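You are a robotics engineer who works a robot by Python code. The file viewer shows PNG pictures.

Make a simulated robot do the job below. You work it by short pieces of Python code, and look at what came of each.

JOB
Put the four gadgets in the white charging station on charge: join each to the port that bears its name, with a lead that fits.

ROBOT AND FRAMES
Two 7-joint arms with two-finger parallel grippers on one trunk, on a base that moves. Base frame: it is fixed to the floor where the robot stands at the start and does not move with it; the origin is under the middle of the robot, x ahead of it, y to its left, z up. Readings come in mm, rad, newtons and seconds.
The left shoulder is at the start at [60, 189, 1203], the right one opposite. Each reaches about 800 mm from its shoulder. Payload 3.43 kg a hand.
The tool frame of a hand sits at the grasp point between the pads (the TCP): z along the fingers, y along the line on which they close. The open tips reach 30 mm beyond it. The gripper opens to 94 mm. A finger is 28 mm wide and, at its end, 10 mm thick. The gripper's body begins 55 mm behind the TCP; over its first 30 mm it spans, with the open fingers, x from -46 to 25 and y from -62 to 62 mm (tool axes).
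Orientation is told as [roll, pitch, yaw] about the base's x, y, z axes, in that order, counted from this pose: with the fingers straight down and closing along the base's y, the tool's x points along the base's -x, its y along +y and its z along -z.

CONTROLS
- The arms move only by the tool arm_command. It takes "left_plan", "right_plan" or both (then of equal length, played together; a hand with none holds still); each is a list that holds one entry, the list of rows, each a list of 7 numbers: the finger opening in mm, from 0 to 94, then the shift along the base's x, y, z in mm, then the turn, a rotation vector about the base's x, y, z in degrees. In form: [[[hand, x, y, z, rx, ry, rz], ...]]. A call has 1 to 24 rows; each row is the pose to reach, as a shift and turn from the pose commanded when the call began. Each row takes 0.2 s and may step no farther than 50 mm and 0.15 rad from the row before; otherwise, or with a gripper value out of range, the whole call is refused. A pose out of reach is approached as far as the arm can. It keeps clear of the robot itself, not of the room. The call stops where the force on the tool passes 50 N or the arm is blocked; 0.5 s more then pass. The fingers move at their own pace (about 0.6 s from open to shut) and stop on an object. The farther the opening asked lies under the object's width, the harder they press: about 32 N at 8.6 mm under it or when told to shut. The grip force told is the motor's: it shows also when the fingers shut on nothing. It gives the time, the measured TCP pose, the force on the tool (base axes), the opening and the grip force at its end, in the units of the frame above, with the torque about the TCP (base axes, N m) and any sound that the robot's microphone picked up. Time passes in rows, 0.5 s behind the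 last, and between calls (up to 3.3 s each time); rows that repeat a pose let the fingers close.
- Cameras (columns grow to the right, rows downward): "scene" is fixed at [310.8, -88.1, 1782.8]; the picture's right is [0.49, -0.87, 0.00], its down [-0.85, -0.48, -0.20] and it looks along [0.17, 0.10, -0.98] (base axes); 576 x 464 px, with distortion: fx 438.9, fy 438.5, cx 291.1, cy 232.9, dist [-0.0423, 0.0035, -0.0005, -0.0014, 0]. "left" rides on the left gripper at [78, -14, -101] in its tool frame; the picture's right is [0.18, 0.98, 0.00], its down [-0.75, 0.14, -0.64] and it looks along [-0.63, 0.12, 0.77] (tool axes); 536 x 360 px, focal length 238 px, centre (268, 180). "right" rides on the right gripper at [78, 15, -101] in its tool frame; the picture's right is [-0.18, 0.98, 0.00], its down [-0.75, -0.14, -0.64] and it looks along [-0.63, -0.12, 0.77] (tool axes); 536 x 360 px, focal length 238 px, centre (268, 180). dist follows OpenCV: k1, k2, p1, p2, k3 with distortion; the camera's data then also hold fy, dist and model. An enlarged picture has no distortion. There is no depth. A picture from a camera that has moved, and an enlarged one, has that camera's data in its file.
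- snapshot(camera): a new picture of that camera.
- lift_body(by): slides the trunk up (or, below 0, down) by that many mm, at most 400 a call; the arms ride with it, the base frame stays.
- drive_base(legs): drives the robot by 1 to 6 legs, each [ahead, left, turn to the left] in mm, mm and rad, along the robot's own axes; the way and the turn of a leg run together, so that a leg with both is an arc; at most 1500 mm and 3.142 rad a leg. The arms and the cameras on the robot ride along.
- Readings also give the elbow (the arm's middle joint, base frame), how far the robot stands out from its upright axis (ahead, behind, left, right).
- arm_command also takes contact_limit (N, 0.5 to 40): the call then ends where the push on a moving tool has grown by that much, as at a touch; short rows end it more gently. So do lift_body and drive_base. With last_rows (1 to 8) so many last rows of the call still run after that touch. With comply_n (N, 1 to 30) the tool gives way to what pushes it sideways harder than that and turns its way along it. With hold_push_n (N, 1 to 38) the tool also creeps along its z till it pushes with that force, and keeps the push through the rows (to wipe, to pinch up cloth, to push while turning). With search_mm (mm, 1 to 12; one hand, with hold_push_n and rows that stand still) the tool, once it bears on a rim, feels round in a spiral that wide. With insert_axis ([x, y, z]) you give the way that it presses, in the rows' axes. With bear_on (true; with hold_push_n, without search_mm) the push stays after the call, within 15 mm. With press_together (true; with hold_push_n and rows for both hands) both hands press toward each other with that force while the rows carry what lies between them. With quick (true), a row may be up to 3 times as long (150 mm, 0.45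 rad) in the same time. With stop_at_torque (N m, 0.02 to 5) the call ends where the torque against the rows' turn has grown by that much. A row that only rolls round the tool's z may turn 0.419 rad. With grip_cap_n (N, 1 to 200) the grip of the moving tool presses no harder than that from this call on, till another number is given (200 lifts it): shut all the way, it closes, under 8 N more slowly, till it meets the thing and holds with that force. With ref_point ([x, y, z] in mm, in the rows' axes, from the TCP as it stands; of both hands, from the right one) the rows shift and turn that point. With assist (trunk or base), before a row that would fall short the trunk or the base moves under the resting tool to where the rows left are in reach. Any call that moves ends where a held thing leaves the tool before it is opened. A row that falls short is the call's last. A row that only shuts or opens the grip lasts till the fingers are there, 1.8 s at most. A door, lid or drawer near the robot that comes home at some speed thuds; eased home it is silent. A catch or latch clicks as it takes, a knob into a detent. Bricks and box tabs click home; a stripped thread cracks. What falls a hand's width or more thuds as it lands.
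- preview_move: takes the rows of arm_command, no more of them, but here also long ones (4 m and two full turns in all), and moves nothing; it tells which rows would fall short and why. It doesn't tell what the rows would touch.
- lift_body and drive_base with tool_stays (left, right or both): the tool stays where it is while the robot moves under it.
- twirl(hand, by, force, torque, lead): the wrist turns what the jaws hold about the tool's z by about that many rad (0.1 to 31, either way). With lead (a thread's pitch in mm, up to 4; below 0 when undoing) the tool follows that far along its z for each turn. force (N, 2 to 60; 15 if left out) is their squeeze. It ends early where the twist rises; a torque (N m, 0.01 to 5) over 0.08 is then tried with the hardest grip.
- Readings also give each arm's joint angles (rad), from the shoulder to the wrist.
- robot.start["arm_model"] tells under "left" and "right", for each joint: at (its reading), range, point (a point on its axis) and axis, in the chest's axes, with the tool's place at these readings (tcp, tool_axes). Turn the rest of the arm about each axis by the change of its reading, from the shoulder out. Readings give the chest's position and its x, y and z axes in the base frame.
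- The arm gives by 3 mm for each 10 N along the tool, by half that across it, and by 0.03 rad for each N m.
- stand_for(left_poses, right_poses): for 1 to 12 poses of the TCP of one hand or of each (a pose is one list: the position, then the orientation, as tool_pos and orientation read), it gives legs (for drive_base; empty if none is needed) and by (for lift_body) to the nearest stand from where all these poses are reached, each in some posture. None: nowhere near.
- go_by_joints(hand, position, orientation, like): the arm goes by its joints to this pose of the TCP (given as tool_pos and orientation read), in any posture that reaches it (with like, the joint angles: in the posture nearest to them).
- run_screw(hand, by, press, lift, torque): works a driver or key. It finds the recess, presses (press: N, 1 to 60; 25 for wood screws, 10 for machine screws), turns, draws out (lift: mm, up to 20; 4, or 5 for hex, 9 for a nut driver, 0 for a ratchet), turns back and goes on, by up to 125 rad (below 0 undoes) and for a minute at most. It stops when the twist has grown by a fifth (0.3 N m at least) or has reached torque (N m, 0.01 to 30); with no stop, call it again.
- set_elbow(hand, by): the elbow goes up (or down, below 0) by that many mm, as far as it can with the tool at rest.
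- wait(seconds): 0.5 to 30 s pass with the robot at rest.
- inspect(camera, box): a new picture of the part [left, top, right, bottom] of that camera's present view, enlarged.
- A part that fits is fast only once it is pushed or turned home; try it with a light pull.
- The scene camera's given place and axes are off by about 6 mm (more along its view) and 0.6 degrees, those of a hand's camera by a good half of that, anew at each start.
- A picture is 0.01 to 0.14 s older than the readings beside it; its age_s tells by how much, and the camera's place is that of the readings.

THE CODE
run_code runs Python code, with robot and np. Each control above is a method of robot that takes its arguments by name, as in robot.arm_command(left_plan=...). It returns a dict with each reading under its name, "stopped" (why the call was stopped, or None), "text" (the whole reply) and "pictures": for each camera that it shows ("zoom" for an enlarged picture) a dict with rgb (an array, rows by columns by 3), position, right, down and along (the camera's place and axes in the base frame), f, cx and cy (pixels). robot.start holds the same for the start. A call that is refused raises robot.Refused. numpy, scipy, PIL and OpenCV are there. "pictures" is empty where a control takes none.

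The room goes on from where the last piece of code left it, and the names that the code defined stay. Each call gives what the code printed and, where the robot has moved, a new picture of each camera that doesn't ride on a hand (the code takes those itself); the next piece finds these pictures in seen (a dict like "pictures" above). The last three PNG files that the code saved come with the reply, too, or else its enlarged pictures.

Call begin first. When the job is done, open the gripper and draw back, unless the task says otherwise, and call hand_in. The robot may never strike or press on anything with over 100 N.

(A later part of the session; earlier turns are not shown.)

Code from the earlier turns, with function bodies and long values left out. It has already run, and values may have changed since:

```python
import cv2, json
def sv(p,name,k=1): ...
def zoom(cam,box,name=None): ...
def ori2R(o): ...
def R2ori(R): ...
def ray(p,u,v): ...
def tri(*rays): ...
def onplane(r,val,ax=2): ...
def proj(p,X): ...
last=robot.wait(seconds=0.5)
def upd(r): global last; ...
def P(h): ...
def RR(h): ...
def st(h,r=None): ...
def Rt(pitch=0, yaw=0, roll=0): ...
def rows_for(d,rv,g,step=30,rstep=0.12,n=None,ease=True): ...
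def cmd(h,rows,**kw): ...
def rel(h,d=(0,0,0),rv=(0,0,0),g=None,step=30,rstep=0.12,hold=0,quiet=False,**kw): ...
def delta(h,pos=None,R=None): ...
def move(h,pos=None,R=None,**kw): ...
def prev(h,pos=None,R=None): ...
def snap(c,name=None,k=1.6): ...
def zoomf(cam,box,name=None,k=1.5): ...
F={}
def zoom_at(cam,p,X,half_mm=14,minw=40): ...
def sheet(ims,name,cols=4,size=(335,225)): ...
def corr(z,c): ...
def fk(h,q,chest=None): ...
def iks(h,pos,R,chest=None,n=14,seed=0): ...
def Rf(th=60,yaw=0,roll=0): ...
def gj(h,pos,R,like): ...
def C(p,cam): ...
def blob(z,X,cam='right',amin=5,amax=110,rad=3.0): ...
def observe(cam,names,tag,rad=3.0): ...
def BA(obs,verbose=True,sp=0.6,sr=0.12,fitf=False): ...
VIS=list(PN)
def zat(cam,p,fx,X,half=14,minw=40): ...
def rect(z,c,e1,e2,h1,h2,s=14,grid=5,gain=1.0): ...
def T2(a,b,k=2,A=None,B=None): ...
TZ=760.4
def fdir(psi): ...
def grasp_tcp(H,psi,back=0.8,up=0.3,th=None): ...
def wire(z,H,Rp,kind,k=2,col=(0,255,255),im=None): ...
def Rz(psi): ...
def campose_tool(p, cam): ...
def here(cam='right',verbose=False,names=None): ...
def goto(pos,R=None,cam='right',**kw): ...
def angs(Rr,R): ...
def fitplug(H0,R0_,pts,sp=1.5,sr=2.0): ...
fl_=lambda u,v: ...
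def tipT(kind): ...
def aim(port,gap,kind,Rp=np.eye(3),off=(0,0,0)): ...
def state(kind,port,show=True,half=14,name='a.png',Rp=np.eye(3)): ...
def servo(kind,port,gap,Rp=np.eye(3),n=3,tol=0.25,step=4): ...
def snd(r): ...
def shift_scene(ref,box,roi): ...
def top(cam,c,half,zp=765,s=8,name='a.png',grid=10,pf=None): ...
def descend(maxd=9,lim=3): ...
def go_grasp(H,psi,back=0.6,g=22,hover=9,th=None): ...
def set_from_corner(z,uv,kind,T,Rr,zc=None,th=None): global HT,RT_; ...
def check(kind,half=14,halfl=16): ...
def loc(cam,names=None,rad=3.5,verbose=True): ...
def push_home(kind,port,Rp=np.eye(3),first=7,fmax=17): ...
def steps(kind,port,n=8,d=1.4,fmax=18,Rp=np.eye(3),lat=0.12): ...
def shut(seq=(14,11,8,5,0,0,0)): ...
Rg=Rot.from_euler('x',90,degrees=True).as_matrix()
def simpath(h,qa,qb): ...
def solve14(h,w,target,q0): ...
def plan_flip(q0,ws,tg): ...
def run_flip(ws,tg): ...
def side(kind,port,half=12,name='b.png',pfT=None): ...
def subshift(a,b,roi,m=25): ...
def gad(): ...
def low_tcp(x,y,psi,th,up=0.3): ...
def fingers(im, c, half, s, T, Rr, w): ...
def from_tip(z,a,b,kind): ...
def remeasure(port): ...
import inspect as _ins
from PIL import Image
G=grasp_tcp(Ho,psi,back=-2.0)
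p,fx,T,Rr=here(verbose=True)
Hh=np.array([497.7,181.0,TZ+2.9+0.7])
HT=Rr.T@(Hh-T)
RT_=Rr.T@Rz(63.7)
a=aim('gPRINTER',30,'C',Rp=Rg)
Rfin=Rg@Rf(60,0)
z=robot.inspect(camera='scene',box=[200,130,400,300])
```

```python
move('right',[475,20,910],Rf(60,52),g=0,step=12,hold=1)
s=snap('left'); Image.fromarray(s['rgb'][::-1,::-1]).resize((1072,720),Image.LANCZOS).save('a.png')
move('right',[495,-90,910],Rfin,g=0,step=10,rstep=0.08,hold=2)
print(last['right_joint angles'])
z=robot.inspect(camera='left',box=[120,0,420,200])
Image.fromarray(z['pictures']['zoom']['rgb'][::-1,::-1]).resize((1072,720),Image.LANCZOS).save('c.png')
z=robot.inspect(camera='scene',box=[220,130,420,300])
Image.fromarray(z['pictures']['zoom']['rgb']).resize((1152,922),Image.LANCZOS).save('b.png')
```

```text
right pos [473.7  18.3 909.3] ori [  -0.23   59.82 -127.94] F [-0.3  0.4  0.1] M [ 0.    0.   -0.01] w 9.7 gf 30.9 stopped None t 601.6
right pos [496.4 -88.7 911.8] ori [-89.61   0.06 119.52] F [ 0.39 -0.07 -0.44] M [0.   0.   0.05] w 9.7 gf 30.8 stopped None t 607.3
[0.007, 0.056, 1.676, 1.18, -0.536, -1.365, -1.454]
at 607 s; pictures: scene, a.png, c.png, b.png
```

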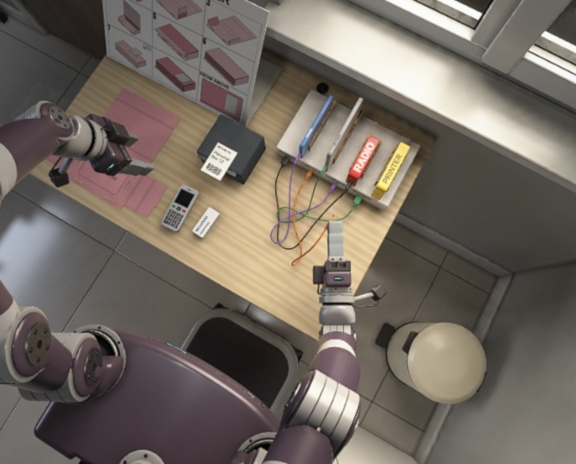

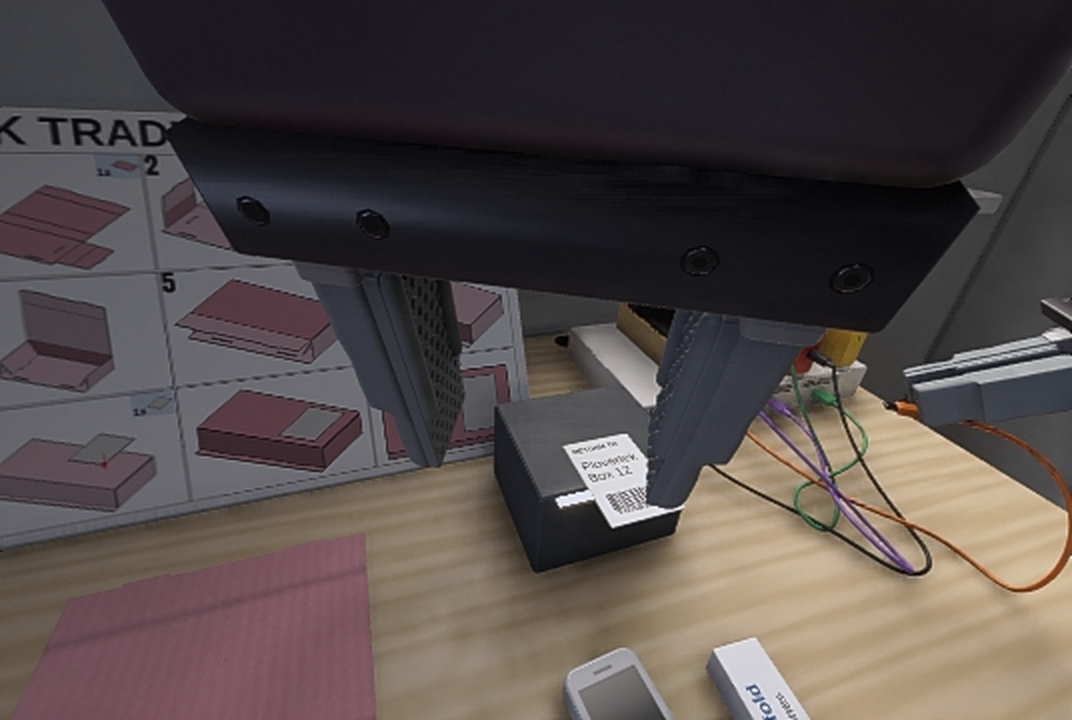

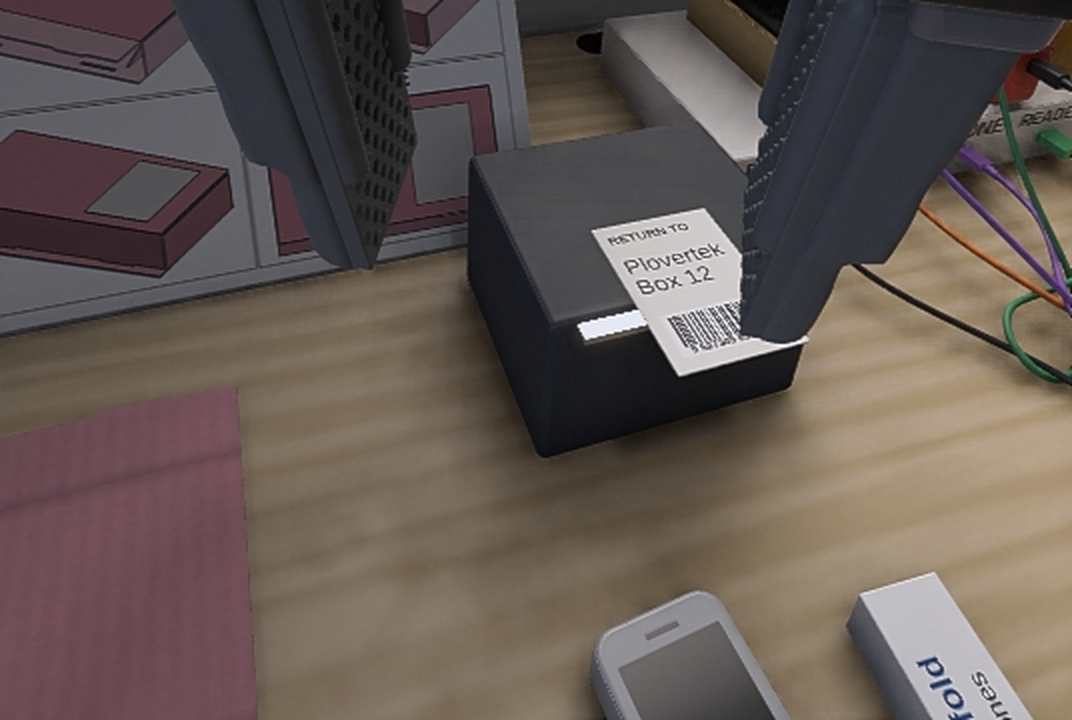

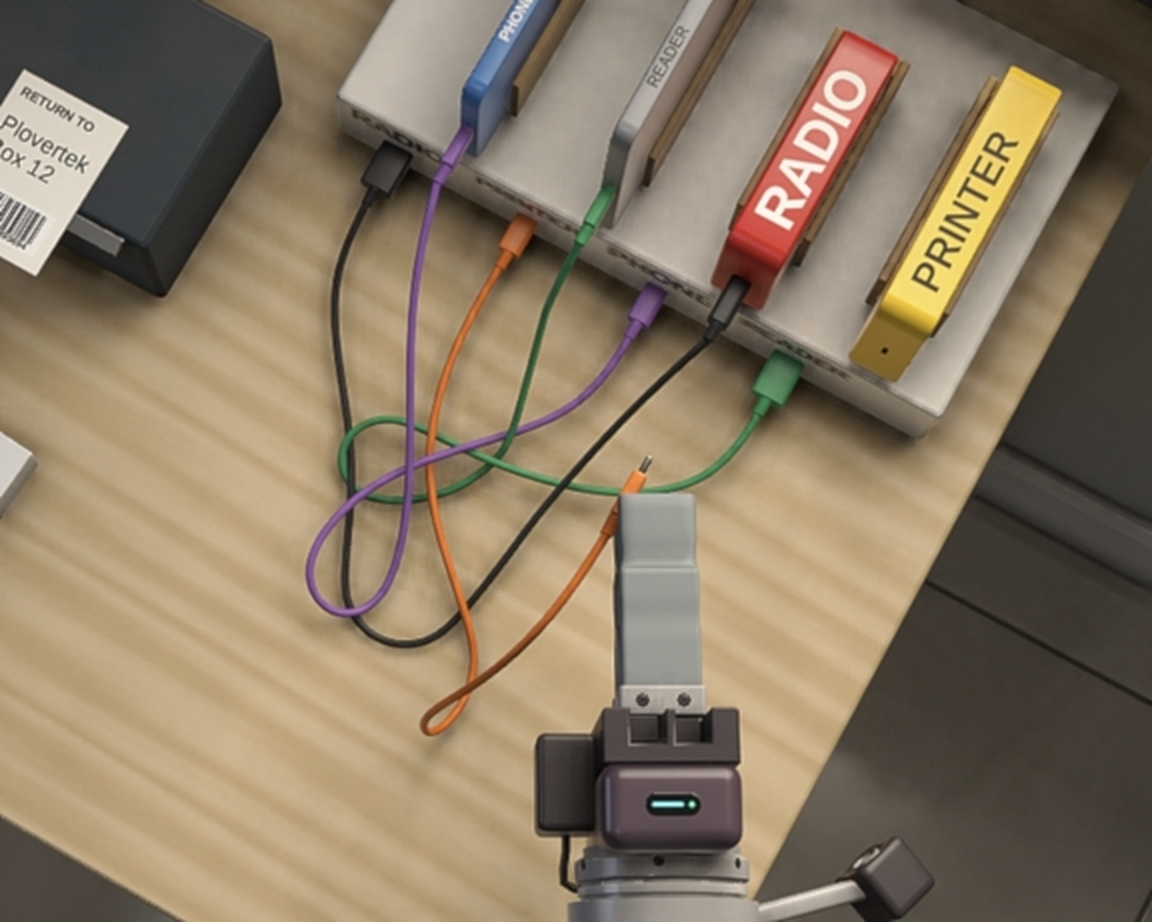

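```python
move('right',[545,-148,880],Rfin,g=0,step=12)
move('right',[568,-150.5,842],Rfin,g=0,step=8,hold=1)
prev('left',[525,40,935],Rt(40,-55))
move('left',[480,200,980],Rt(30,-45),g=90,step=30)
move('left',[525,40,935],Rt(40,-55),g=90,step=20,hold=2)
VIS[:]=['gPRINTER','O1','D1','O2','D2']
check('C',half=16,halfl=18)
s=snap('right'); Image.fromarray(s['rgb']).resize((1072,720),Image.LANCZOS).save('c.png')
```

```text
right pos [ 544.6 -147.6  879.1] ori [-89.73  -0.06 120.03] F [-0.2  0.1  0.2] M [ 0.01 -0.04  0.02] w 9.7 gf 31.2 stopped None t 609.1
right pos [ 566.7 -152.6  843.1] ori [-90.24   0.06 120.03] F [-0.3 -0.3 -0.4] M [ 0.    0.   -0.01] w 9.7 gf 30.6 stopped None t 610.7
every row is in reach
left pos [479.4 199.  979.4] ori [  0.06 -30.02 -45.03] F [-0.5 -0.4  0.8] M [-0.03 -0.01  0.01] w 90.1 gf 0.1 stopped None t 612.2
left pos [525.5  41.1 937. ] ori [ -0.06 -39.94 -54.72] F [-0.12 -0.09  0.07] M [ 0.01 -0.03  0.  ] w 90.1 gf 0.0 stopped None t 615.1
outlier gPRINTER 0.26
loc right ['O1', 'D1', 'O2', 'D2'] corr [-0.35  0.18  0.83 -0.09 -0.01  0.03] maxres 0.05
loc left ['gPRINTER', 'O1', 'D1'] corr [ 1.59 -1.23  0.61 -0.01 -0.06 -0.01] maxres 0.04
at 615 s; pictures: scene, a.png, b.png, c.png
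```

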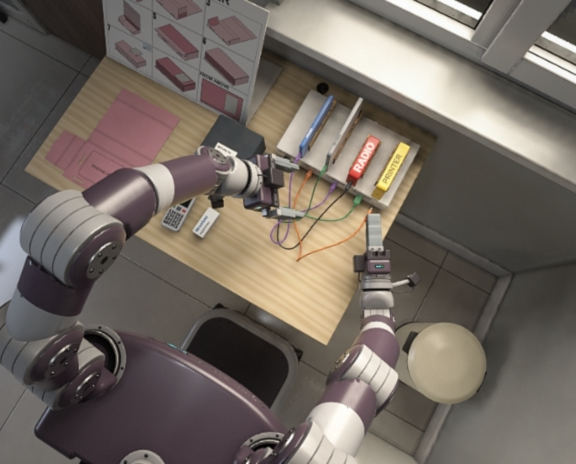

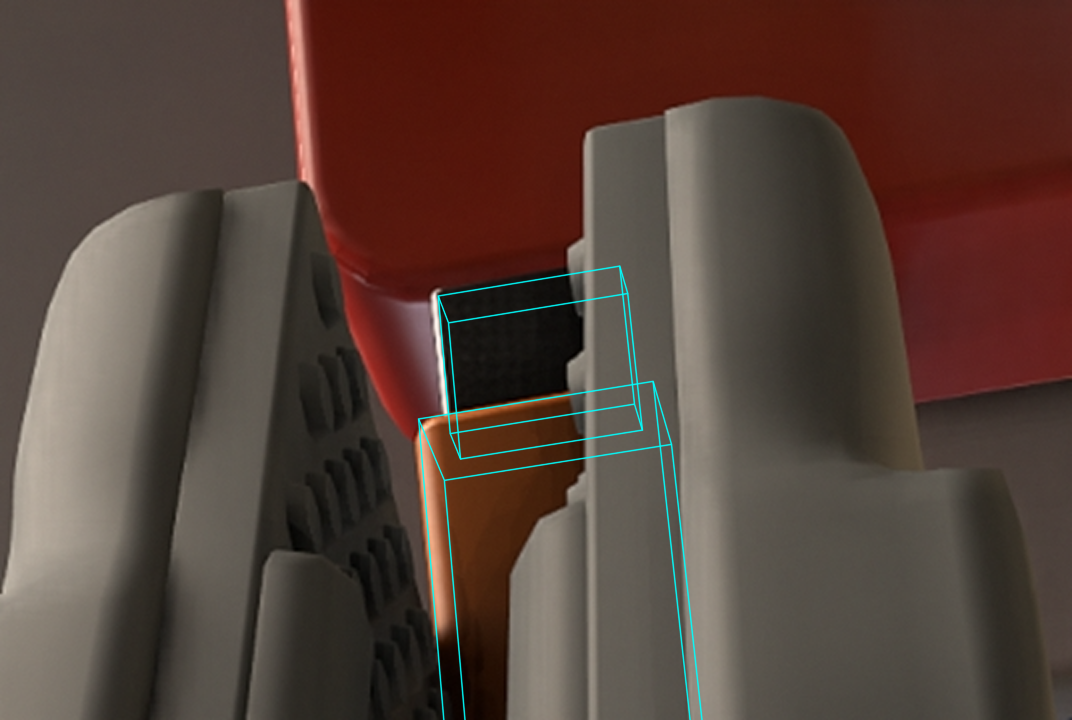

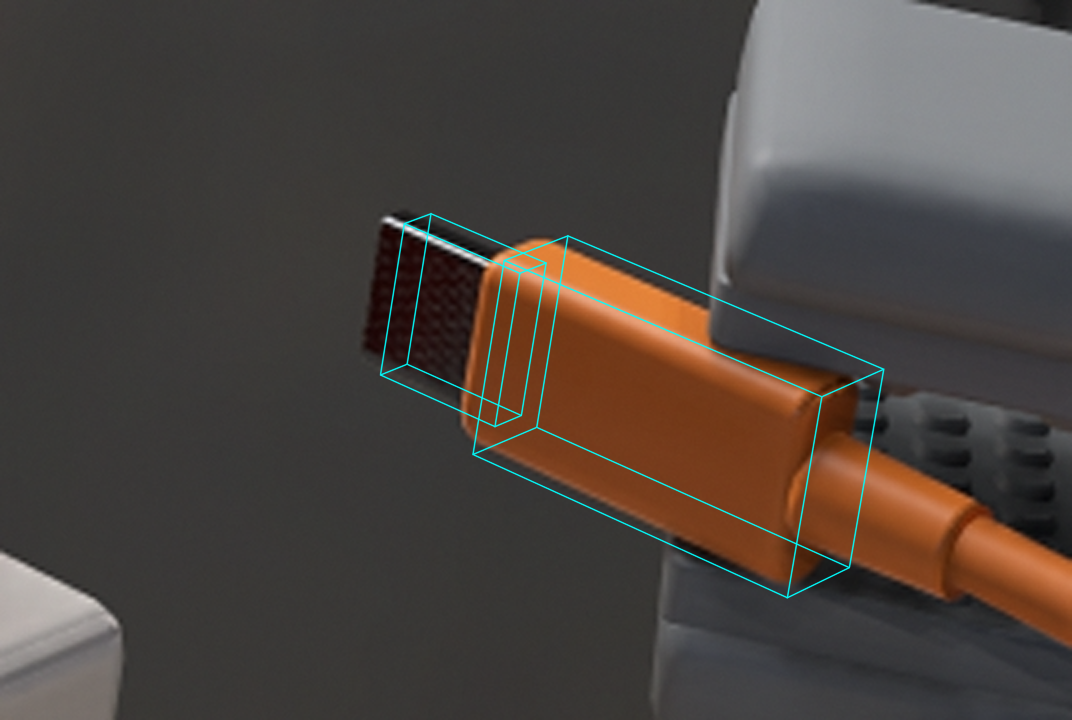

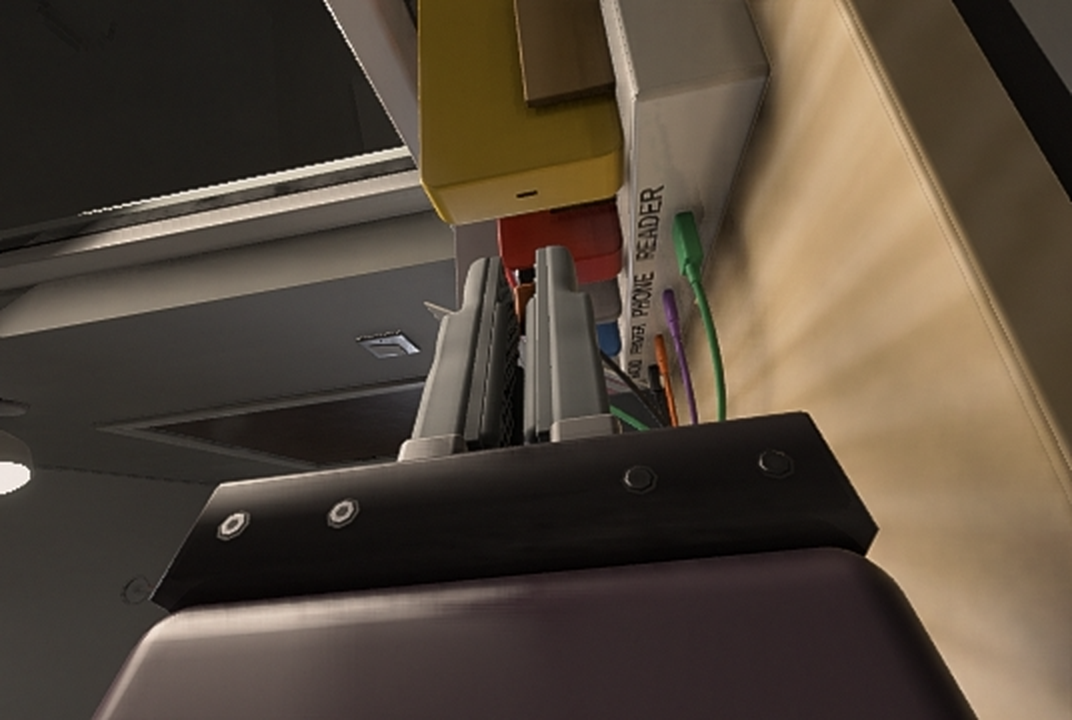

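```python
servo('C','gPRINTER',13,Rp=Rg,n=2,tol=0.5)
state('C','gPRINTER',half=16,Rp=Rg)
side('C','gPRINTER',half=18)
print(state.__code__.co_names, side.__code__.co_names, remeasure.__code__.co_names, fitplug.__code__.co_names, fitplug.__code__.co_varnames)
```

```text
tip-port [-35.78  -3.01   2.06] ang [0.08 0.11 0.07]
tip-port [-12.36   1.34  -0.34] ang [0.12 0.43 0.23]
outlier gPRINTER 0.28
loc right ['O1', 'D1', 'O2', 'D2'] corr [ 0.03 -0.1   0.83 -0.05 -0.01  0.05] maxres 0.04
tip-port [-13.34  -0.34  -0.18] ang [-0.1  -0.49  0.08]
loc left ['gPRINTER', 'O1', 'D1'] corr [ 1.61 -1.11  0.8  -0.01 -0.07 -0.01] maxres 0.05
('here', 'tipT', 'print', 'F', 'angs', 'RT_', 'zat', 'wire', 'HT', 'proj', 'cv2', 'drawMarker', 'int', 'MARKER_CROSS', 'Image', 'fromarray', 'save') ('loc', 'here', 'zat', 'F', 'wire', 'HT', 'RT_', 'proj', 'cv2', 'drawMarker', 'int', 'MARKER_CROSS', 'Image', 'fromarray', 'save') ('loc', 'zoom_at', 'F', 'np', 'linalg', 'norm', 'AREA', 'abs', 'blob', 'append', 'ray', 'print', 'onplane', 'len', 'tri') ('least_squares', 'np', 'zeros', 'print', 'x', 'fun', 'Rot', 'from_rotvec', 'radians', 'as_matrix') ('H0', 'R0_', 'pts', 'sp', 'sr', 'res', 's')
at 618 s; pictures: scene, a.png, b.png
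```

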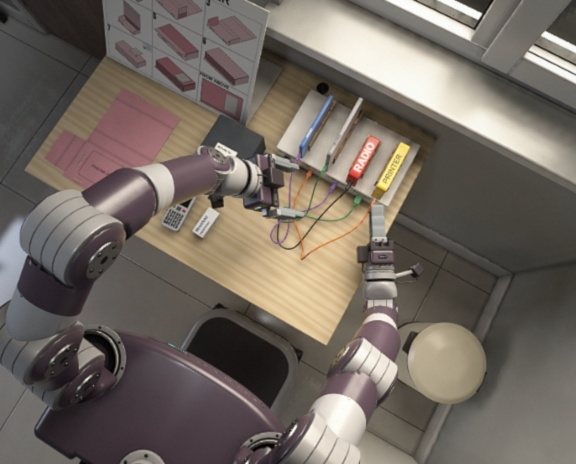

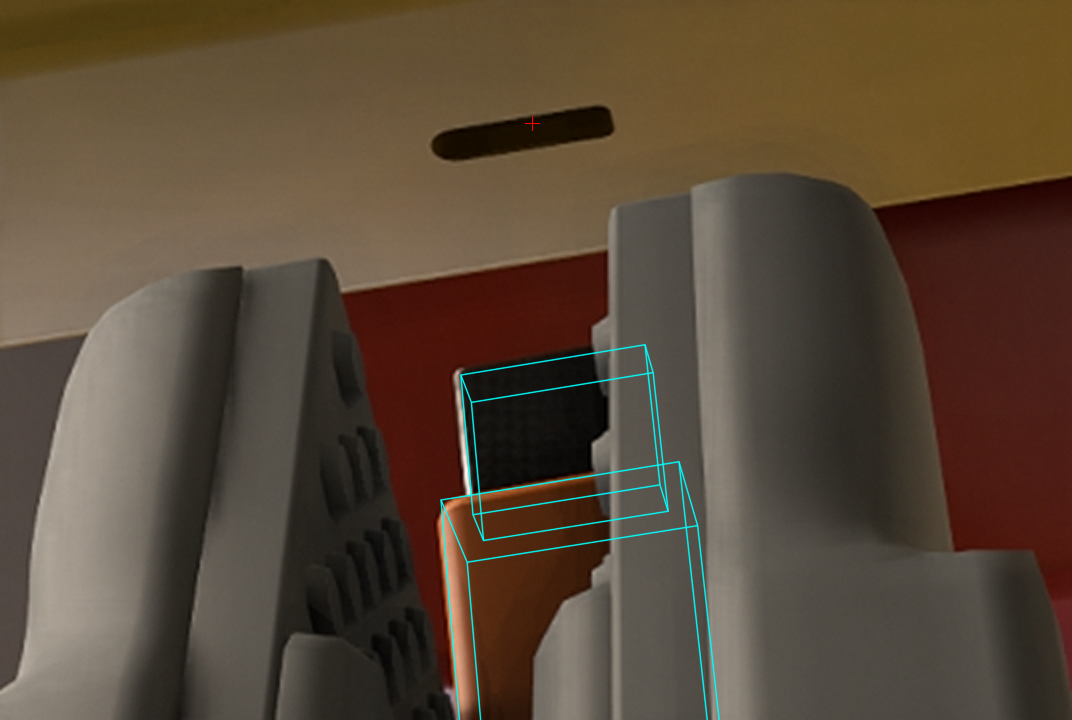

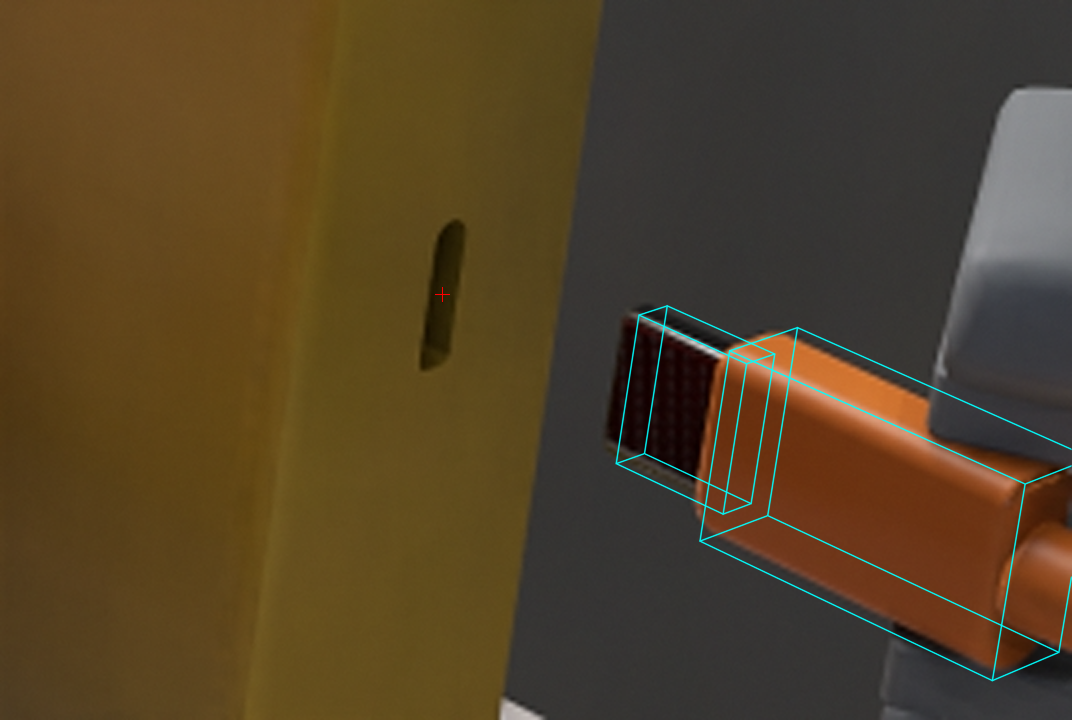

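```python
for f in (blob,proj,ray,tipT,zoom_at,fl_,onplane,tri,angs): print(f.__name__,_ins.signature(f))
rel('right',[8,0.3,0.6],g=0,step=1.5,hold=2)
Ftrue=F['gPRINTER'].copy()
LET=['O1','D1','O2','D2']
def both(half=11):
    global ZR,ZL,PFT
    PFT=here(names=LET,verbose=True); p,fx,T,Rr=PFT
    H=T+Rr@HT; R=Rr@RT_; tip=H+R@np.array([7.,0,0])
    print('tip-port',tip-Ftrue,'ang',angs(R@Rg.T))
    mid=(tip+Ftrue)/2
    ZR=zat('right',p,fx,mid,half=half)
    im=np.array(wire(ZR,H,R,'C')); u=proj(ZR,Ftrue)
    print('R pred socket',2*np.array(u))
    cv2.drawMarker(im,(int(2*u[0]),int(2*u[1])),(255,0,0),cv2.MARKER_CROSS,14,1)
    Image.fromarray(im).save('a.png')
    pl,fl=loc('left',names=['gPRINTER','O1','D1'])
    ZL=zat('left',pl,fl,mid,half=half)
    im=np.array(wire(ZL,H,R,'C')); u=proj(ZL,Ftrue)
    cv2.drawMarker(im,(int(2*u[0]),int(2*u[1])),(255,0,0),cv2.MARKER_CROSS,14,1)
    Image.fromarray(np.ascontiguousarray(im[::-1,::-1])).save('b.png')
    print('L pred socket',np.array(im.shape[1::-1])-2*np.array(u))
both()
```

```text
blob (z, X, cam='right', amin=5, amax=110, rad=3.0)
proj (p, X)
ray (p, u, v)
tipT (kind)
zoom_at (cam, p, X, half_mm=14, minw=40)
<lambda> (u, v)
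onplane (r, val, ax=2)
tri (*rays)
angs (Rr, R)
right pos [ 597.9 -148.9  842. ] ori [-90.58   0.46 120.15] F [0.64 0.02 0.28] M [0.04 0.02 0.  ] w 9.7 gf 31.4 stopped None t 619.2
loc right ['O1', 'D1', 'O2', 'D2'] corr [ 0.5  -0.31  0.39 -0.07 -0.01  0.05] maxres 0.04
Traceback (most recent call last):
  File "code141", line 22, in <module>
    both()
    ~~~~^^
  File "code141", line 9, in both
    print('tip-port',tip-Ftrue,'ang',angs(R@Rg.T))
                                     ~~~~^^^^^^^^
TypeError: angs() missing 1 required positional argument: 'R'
at 619 s; pictures: scene, 2473_zoom.png, 2474_zoom.png, 2475_zoom.png
```

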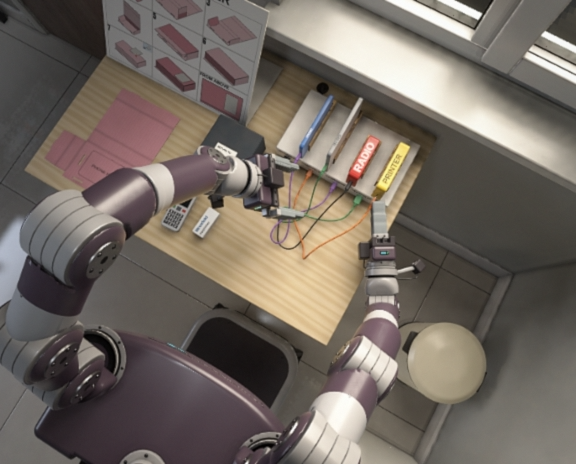

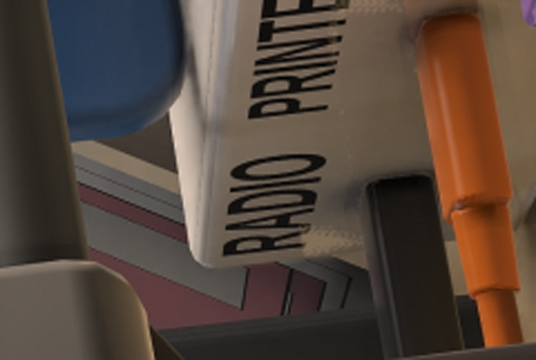

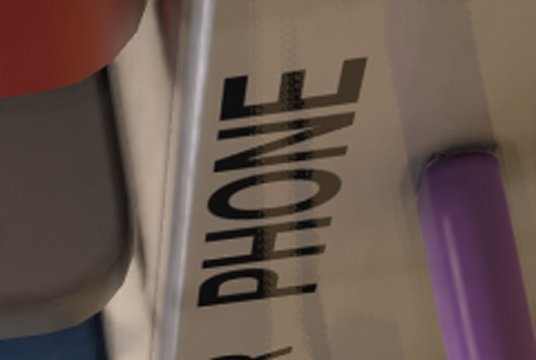

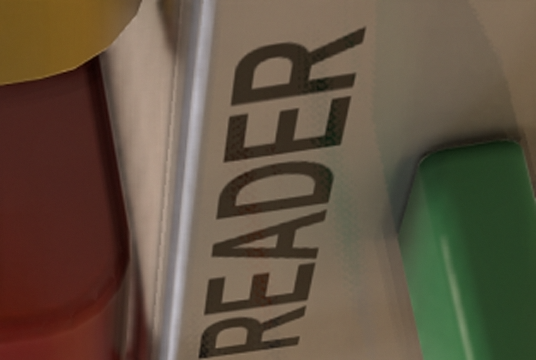

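```python
def both(half=11):
    global ZR,ZL,PFT
    PFT=here(names=LET,verbose=True); p,fx,T,Rr=PFT
    H=T+Rr@HT; R=Rr@RT_; tip=H+R@np.array([7.,0,0])
    print('tip-port',tip-Ftrue,'ang',angs(R,Rg))
    mid=(tip+Ftrue)/2
    ZR=zat('right',p,fx,mid,half=half)
    im=np.array(wire(ZR,H,R,'C')); u=proj(ZR,Ftrue)
    print('R pred socket',2*np.array(u),im.shape)
    cv2.drawMarker(im,(int(2*u[0]),int(2*u[1])),(255,0,0),cv2.MARKER_CROSS,14,1)
    Image.fromarray(im).save('a.png')
    pl,fl=loc('left',names=['gPRINTER','O1','D1'])
    ZL=zat('left',pl,fl,mid,half=half)
    im=np.array(wire(ZL,H,R,'C')); u=proj(ZL,Ftrue)
    cv2.drawMarker(im,(int(2*u[0]),int(2*u[1])),(255,0,0),cv2.MARKER_CROSS,14,1)
    Image.fromarray(np.ascontiguousarray(im[::-1,::-1])).save('b.png')
    print('L pred socket',np.array(im.shape[1::-1])-2*np.array(u))
    for nm,Z,sg in (('R',ZR,1),('L',ZL,-1)):
        print(nm,'J px/mm',[np.round(sg*2*(np.array(proj(Z,tip+e))-np.array(proj(Z,tip))),1) for e in np.eye(3)])
both()
```

```text
loc right ['O1', 'D1', 'O2', 'D2'] corr [ 0.5  -0.31  0.38 -0.06 -0.01  0.05] maxres 0.04
tip-port [-5.2  -0.09  0.88] ang [-0.12 -0.52  0.05]
R pred socket [570.68 299.53] (720, 1072, 3)
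loc left ['gPRINTER', 'O1', 'D1'] corr [ 1.87 -1.16  0.49  0.05 -0.07 -0.04] maxres 0.07
L pred socket [472.19 315.01]
R J px/mm [array([ -2.5, -28.4]), array([ 5.5, 16.6]), array([-32.2,   5. ])]
L J px/mm [array([-14.6,  -6.5]), array([-11.9,   3.8]), array([  2.5, -17.8])]
at 619 s; pictures: a.png, b.png
```

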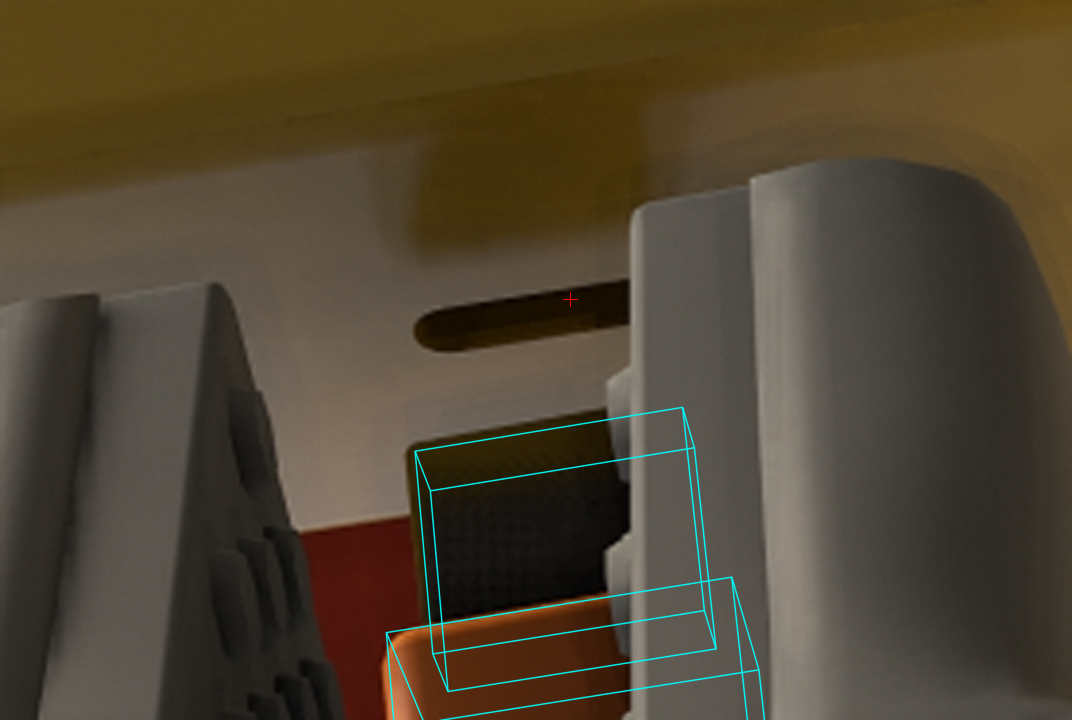

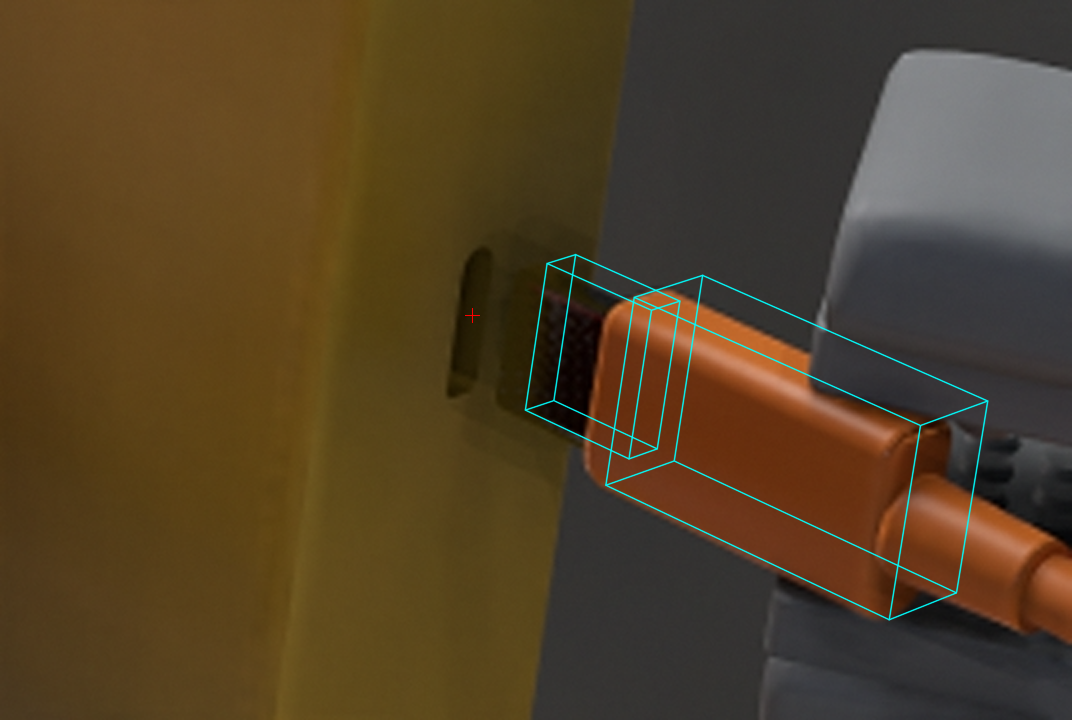

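```python
BIAS=np.array([0.9,0.65,-0.41])
VIS[:]=LET
F['gPRINTER']=Ftrue-BIAS
servo('C','gPRINTER',1.8,Rp=Rg,n=3,tol=0.22)
F['gPRINTER']=Ftrue.copy()
both(9)
print(last['right_wrist_force'])
```

```text
tip-port [-4.3   0.56  0.47] ang [-0.13 -0.52  0.05]
tip-port [-1.66  0.51  0.08] ang [0.14 0.21 0.09]
tip-port [-1.81  0.47 -0.05] ang [0.1  0.21 0.08]
loc right ['O1', 'D1', 'O2', 'D2'] corr [ 0.01 -0.14  0.95 -0.02 -0.01  0.06] maxres 0.05
tip-port [-2.68 -1.02  0.26] ang [0.12 0.22 0.09]
R pred socket [564.95 353.38] (720, 1072, 3)
loc left ['gPRINTER', 'O1', 'D1'] corr [ 2.18 -1.24  0.3   0.04 -0.05 -0.01] maxres 0.08
L pred socket [503.9 341. ]
R J px/mm [array([ -3.3, -32.7]), array([ 6.5, 19.1]), array([-37.1,   6.2])]
L J px/mm [array([-14.5,  -6.5]), array([-11.9,   3.7]), array([  2.5, -17.7])]
[0.6, 0.7, -0.3]
at 621 s; pictures: scene, a.png, b.png
```

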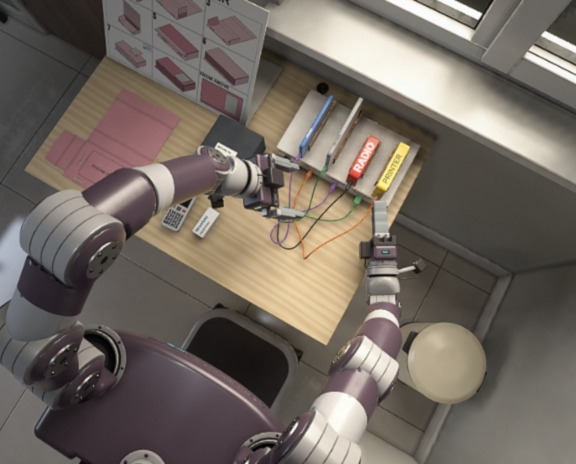

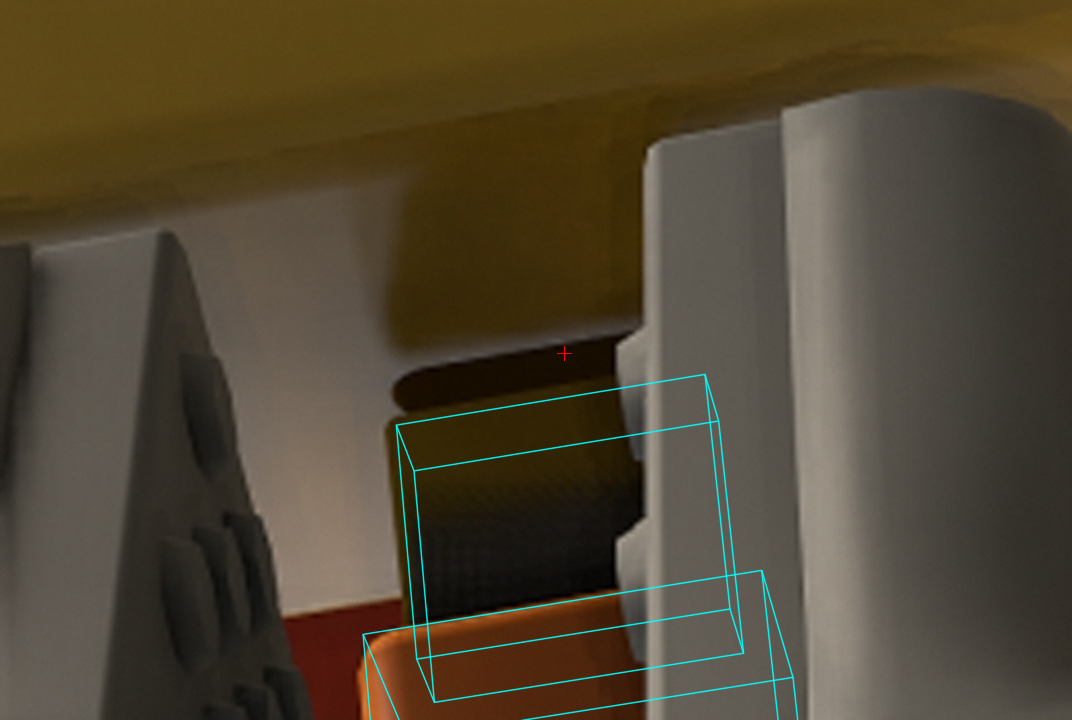

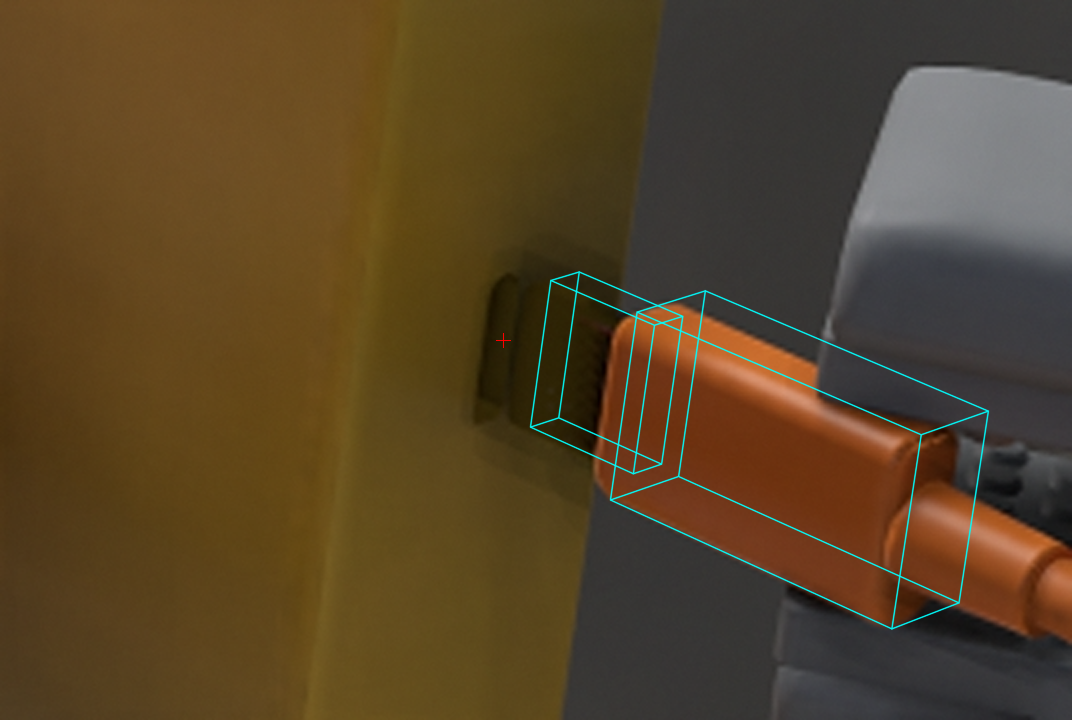

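```python
rel('right',[0.8,0.6,0],g=0,step=0.5,hold=2)
both(8)
for n_ in ('a.png','b.png'):
    im=np.array(Image.open(n_)).astype(float); Image.fromarray(np.clip(255*(im/255)**0.6,0,255).astype(np.uint8)).save(n_)
```

```text
right pos [ 599.7 -150.9  840.5] ori [-90.07  -0.06 120.15] F [-0.03  0.09 -0.3 ] M [-0.02 -0.02  0.  ] w 9.7 gf 30.7 stopped None t 621.6
loc right ['O1', 'D1', 'O2', 'D2'] corr [-0.23 -0.07  0.93 -0.09 -0.01  0.06] maxres 0.04
tip-port [-1.8   0.28 -0.04] ang [0.13 0.26 0.13]
R pred socket [548.09 358.76] (720, 1072, 3)
loc left ['gPRINTER', 'O1', 'D1'] corr [ 1.9  -1.09  0.66 -0.04 -0.06  0.03] maxres 0.04
L pred socket [500.88 322.56]
R J px/mm [array([ -3.4, -32.8]), array([ 6.5, 19. ]), array([-37.1,   6.3])]
L J px/mm [array([-14.4,  -6.5]), array([-11.9,   3.7]), array([  2.5, -17.7])]
at 622 s; pictures: scene, a.png, b.png
```

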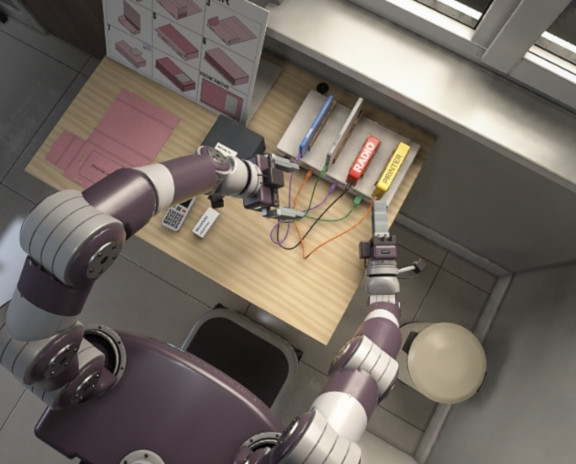

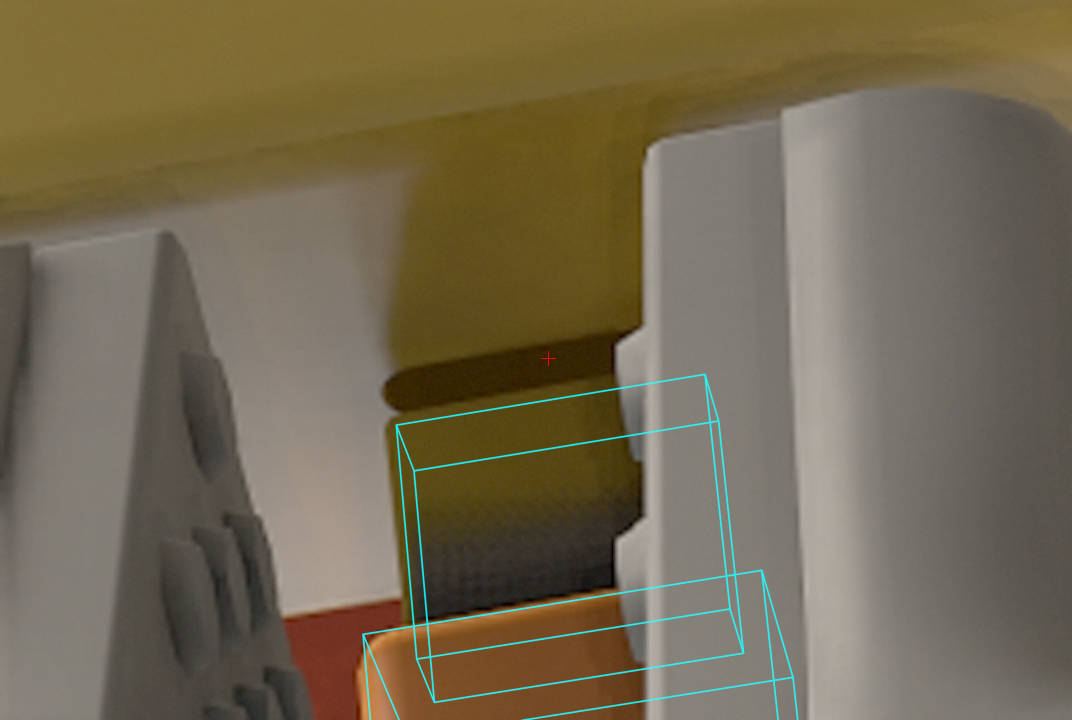

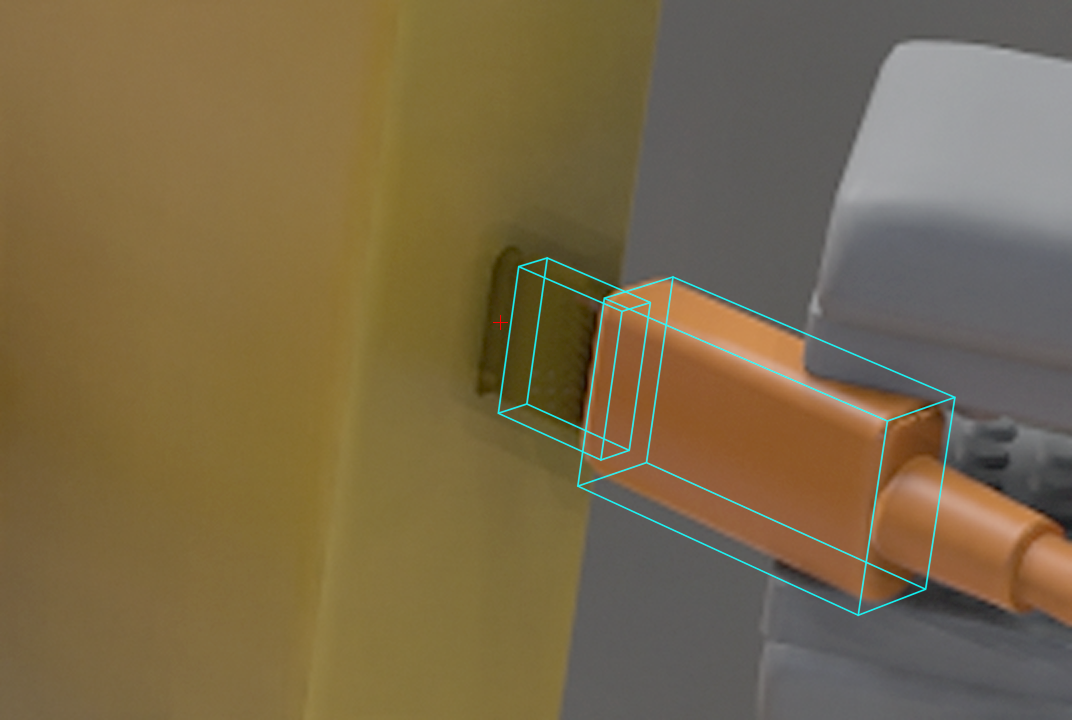

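```python
rel('right',[2.6,-0.1,0],g=0,step=0.4,hold=2)
both(8)
for n_ in ('a.png','b.png'):
    im=np.array(Image.open(n_)).astype(float); Image.fromarray(np.clip(255*(im/255)**0.6,0,255).astype(np.uint8)).save(n_)
```

```text
right pos [ 602.2 -149.8  840.7] ori [-90.07  -0.06 120.21] F [-2.85  0.2   0.5 ] M [ 0.03 -0.02  0.11] w 9.7 gf 31.3 stopped None t 623.5
loc right ['O1', 'D1', 'O2', 'D2'] corr [-0.42 -0.08  1.08 -0.01 -0.    0.12] maxres 0.05
tip-port [ 0.01 -0.36 -0.43] ang [0.14 0.25 0.25]
R pred socket [544.11 378.98] (720, 1072, 3)
loc left ['gPRINTER', 'O1', 'D1'] corr [ 1.61 -1.12  0.78 -0.   -0.07 -0.02] maxres 0.05
L pred socket [519.87 322.66]
R J px/mm [array([ -3.4, -32.8]), array([ 6.5, 19. ]), array([-37.1,   6.3])]
L J px/mm [array([-14.3,  -6.4]), array([-11.9,   3.7]), array([  2.5, -17.6])]
at 624 s; pictures: scene, a.png, b.png
```

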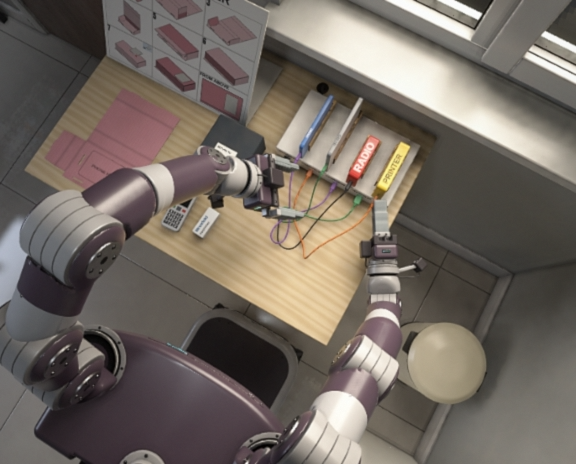

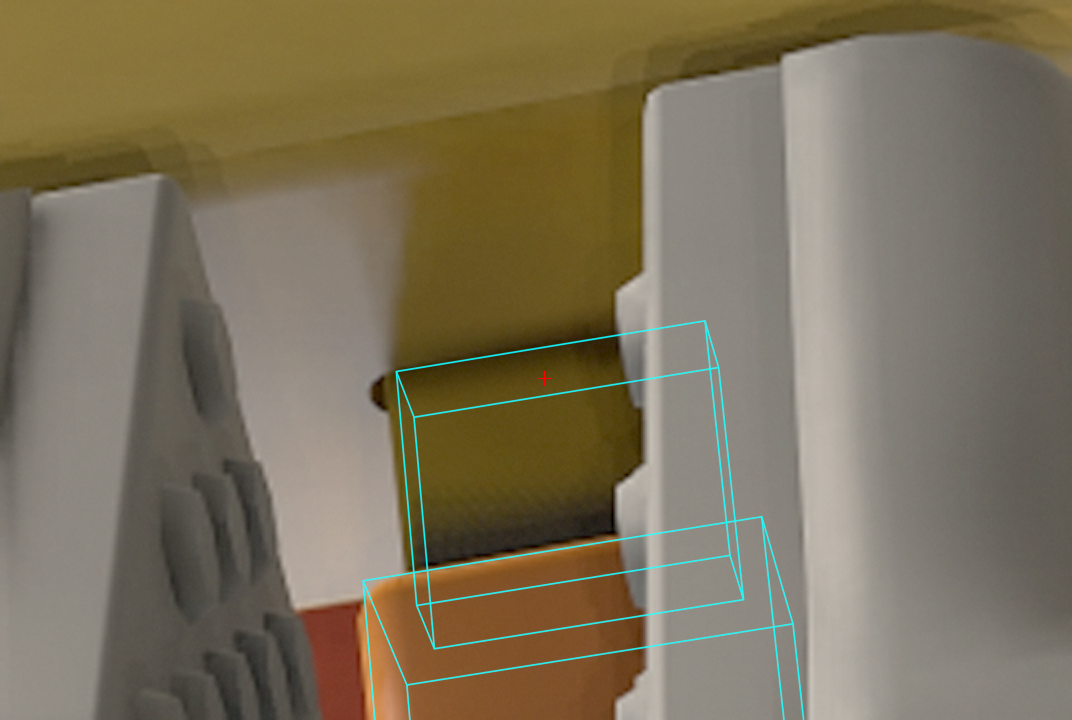

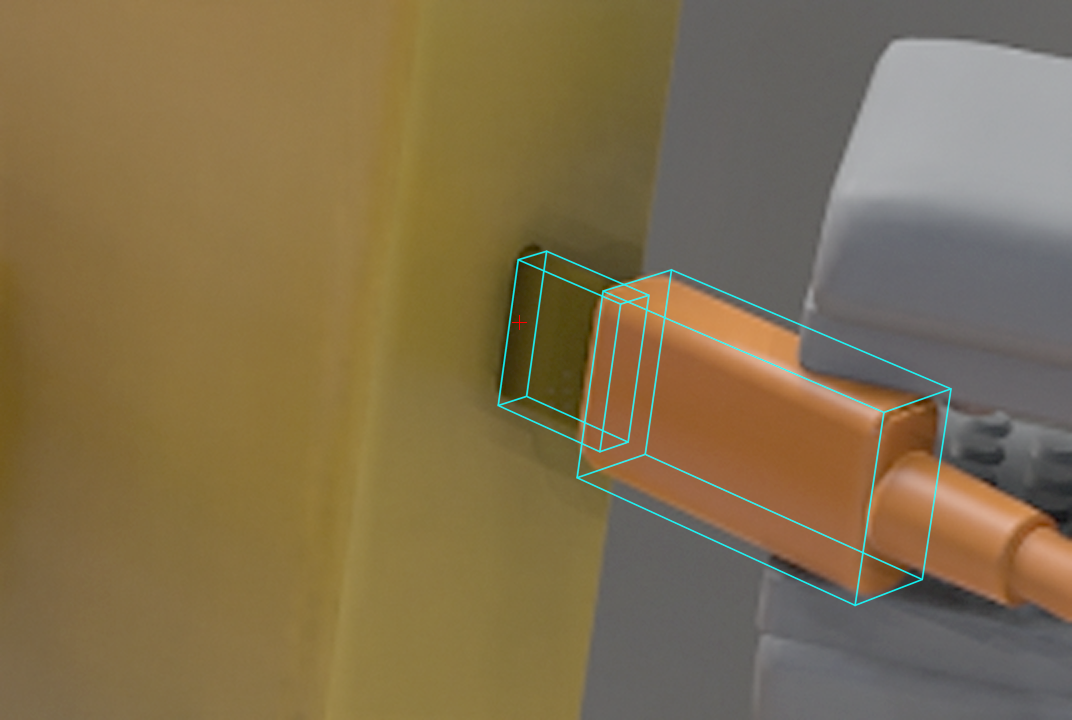

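```python
rel('right',[0,0,0.5],g=0,step=0.3,hold=2)
rel('right',[1.5,0,0],g=0,step=0.4,hold=2)
both(8)
for n_ in ('a.png','b.png'):
    im=np.array(Image.open(n_)).astype(float); Image.fromarray(np.clip(255*(im/255)**0.6,0,255).astype(np.uint8)).save(n_)
```

```text
right pos [ 602.2 -150.   841. ] ori [-89.9   -0.06 120.21] F [-2.78  0.5  -1.19] M [-0.03  0.03  0.09] w 9.7 gf 30.6 stopped None t 624.4
right pos [ 602.4 -149.8  841.2] ori [-89.9   -0.06 120.32] F [-4.22  0.   -0.51] M [-0.02  0.02  0.14] w 9.7 gf 31.1 stopped None t 625.7
loc right ['O1', 'D1', 'O2', 'D2'] corr [ 0.62 -0.75  1.72  0.05 -0.02  0.07] maxres 0.04
tip-port [ 0.5   0.41 -0.1 ] ang [0.09 0.35 0.37]
R pred socket [553.05 378.38] (720, 1072, 3)
loc left ['gPRINTER', 'O1', 'D1'] corr [ 1.73 -1.22  0.55  0.05 -0.07 -0.05] maxres 0.07
L pred socket [520.09 343.2 ]
R J px/mm [array([ -3.5, -32.8]), array([ 6.5, 18.9]), array([-37.1,   6.3])]
L J px/mm [array([-14.3,  -6.4]), array([-12. ,   3.7]), array([  2.4, -17.6])]
at 626 s; pictures: scene, a.png, b.png
```

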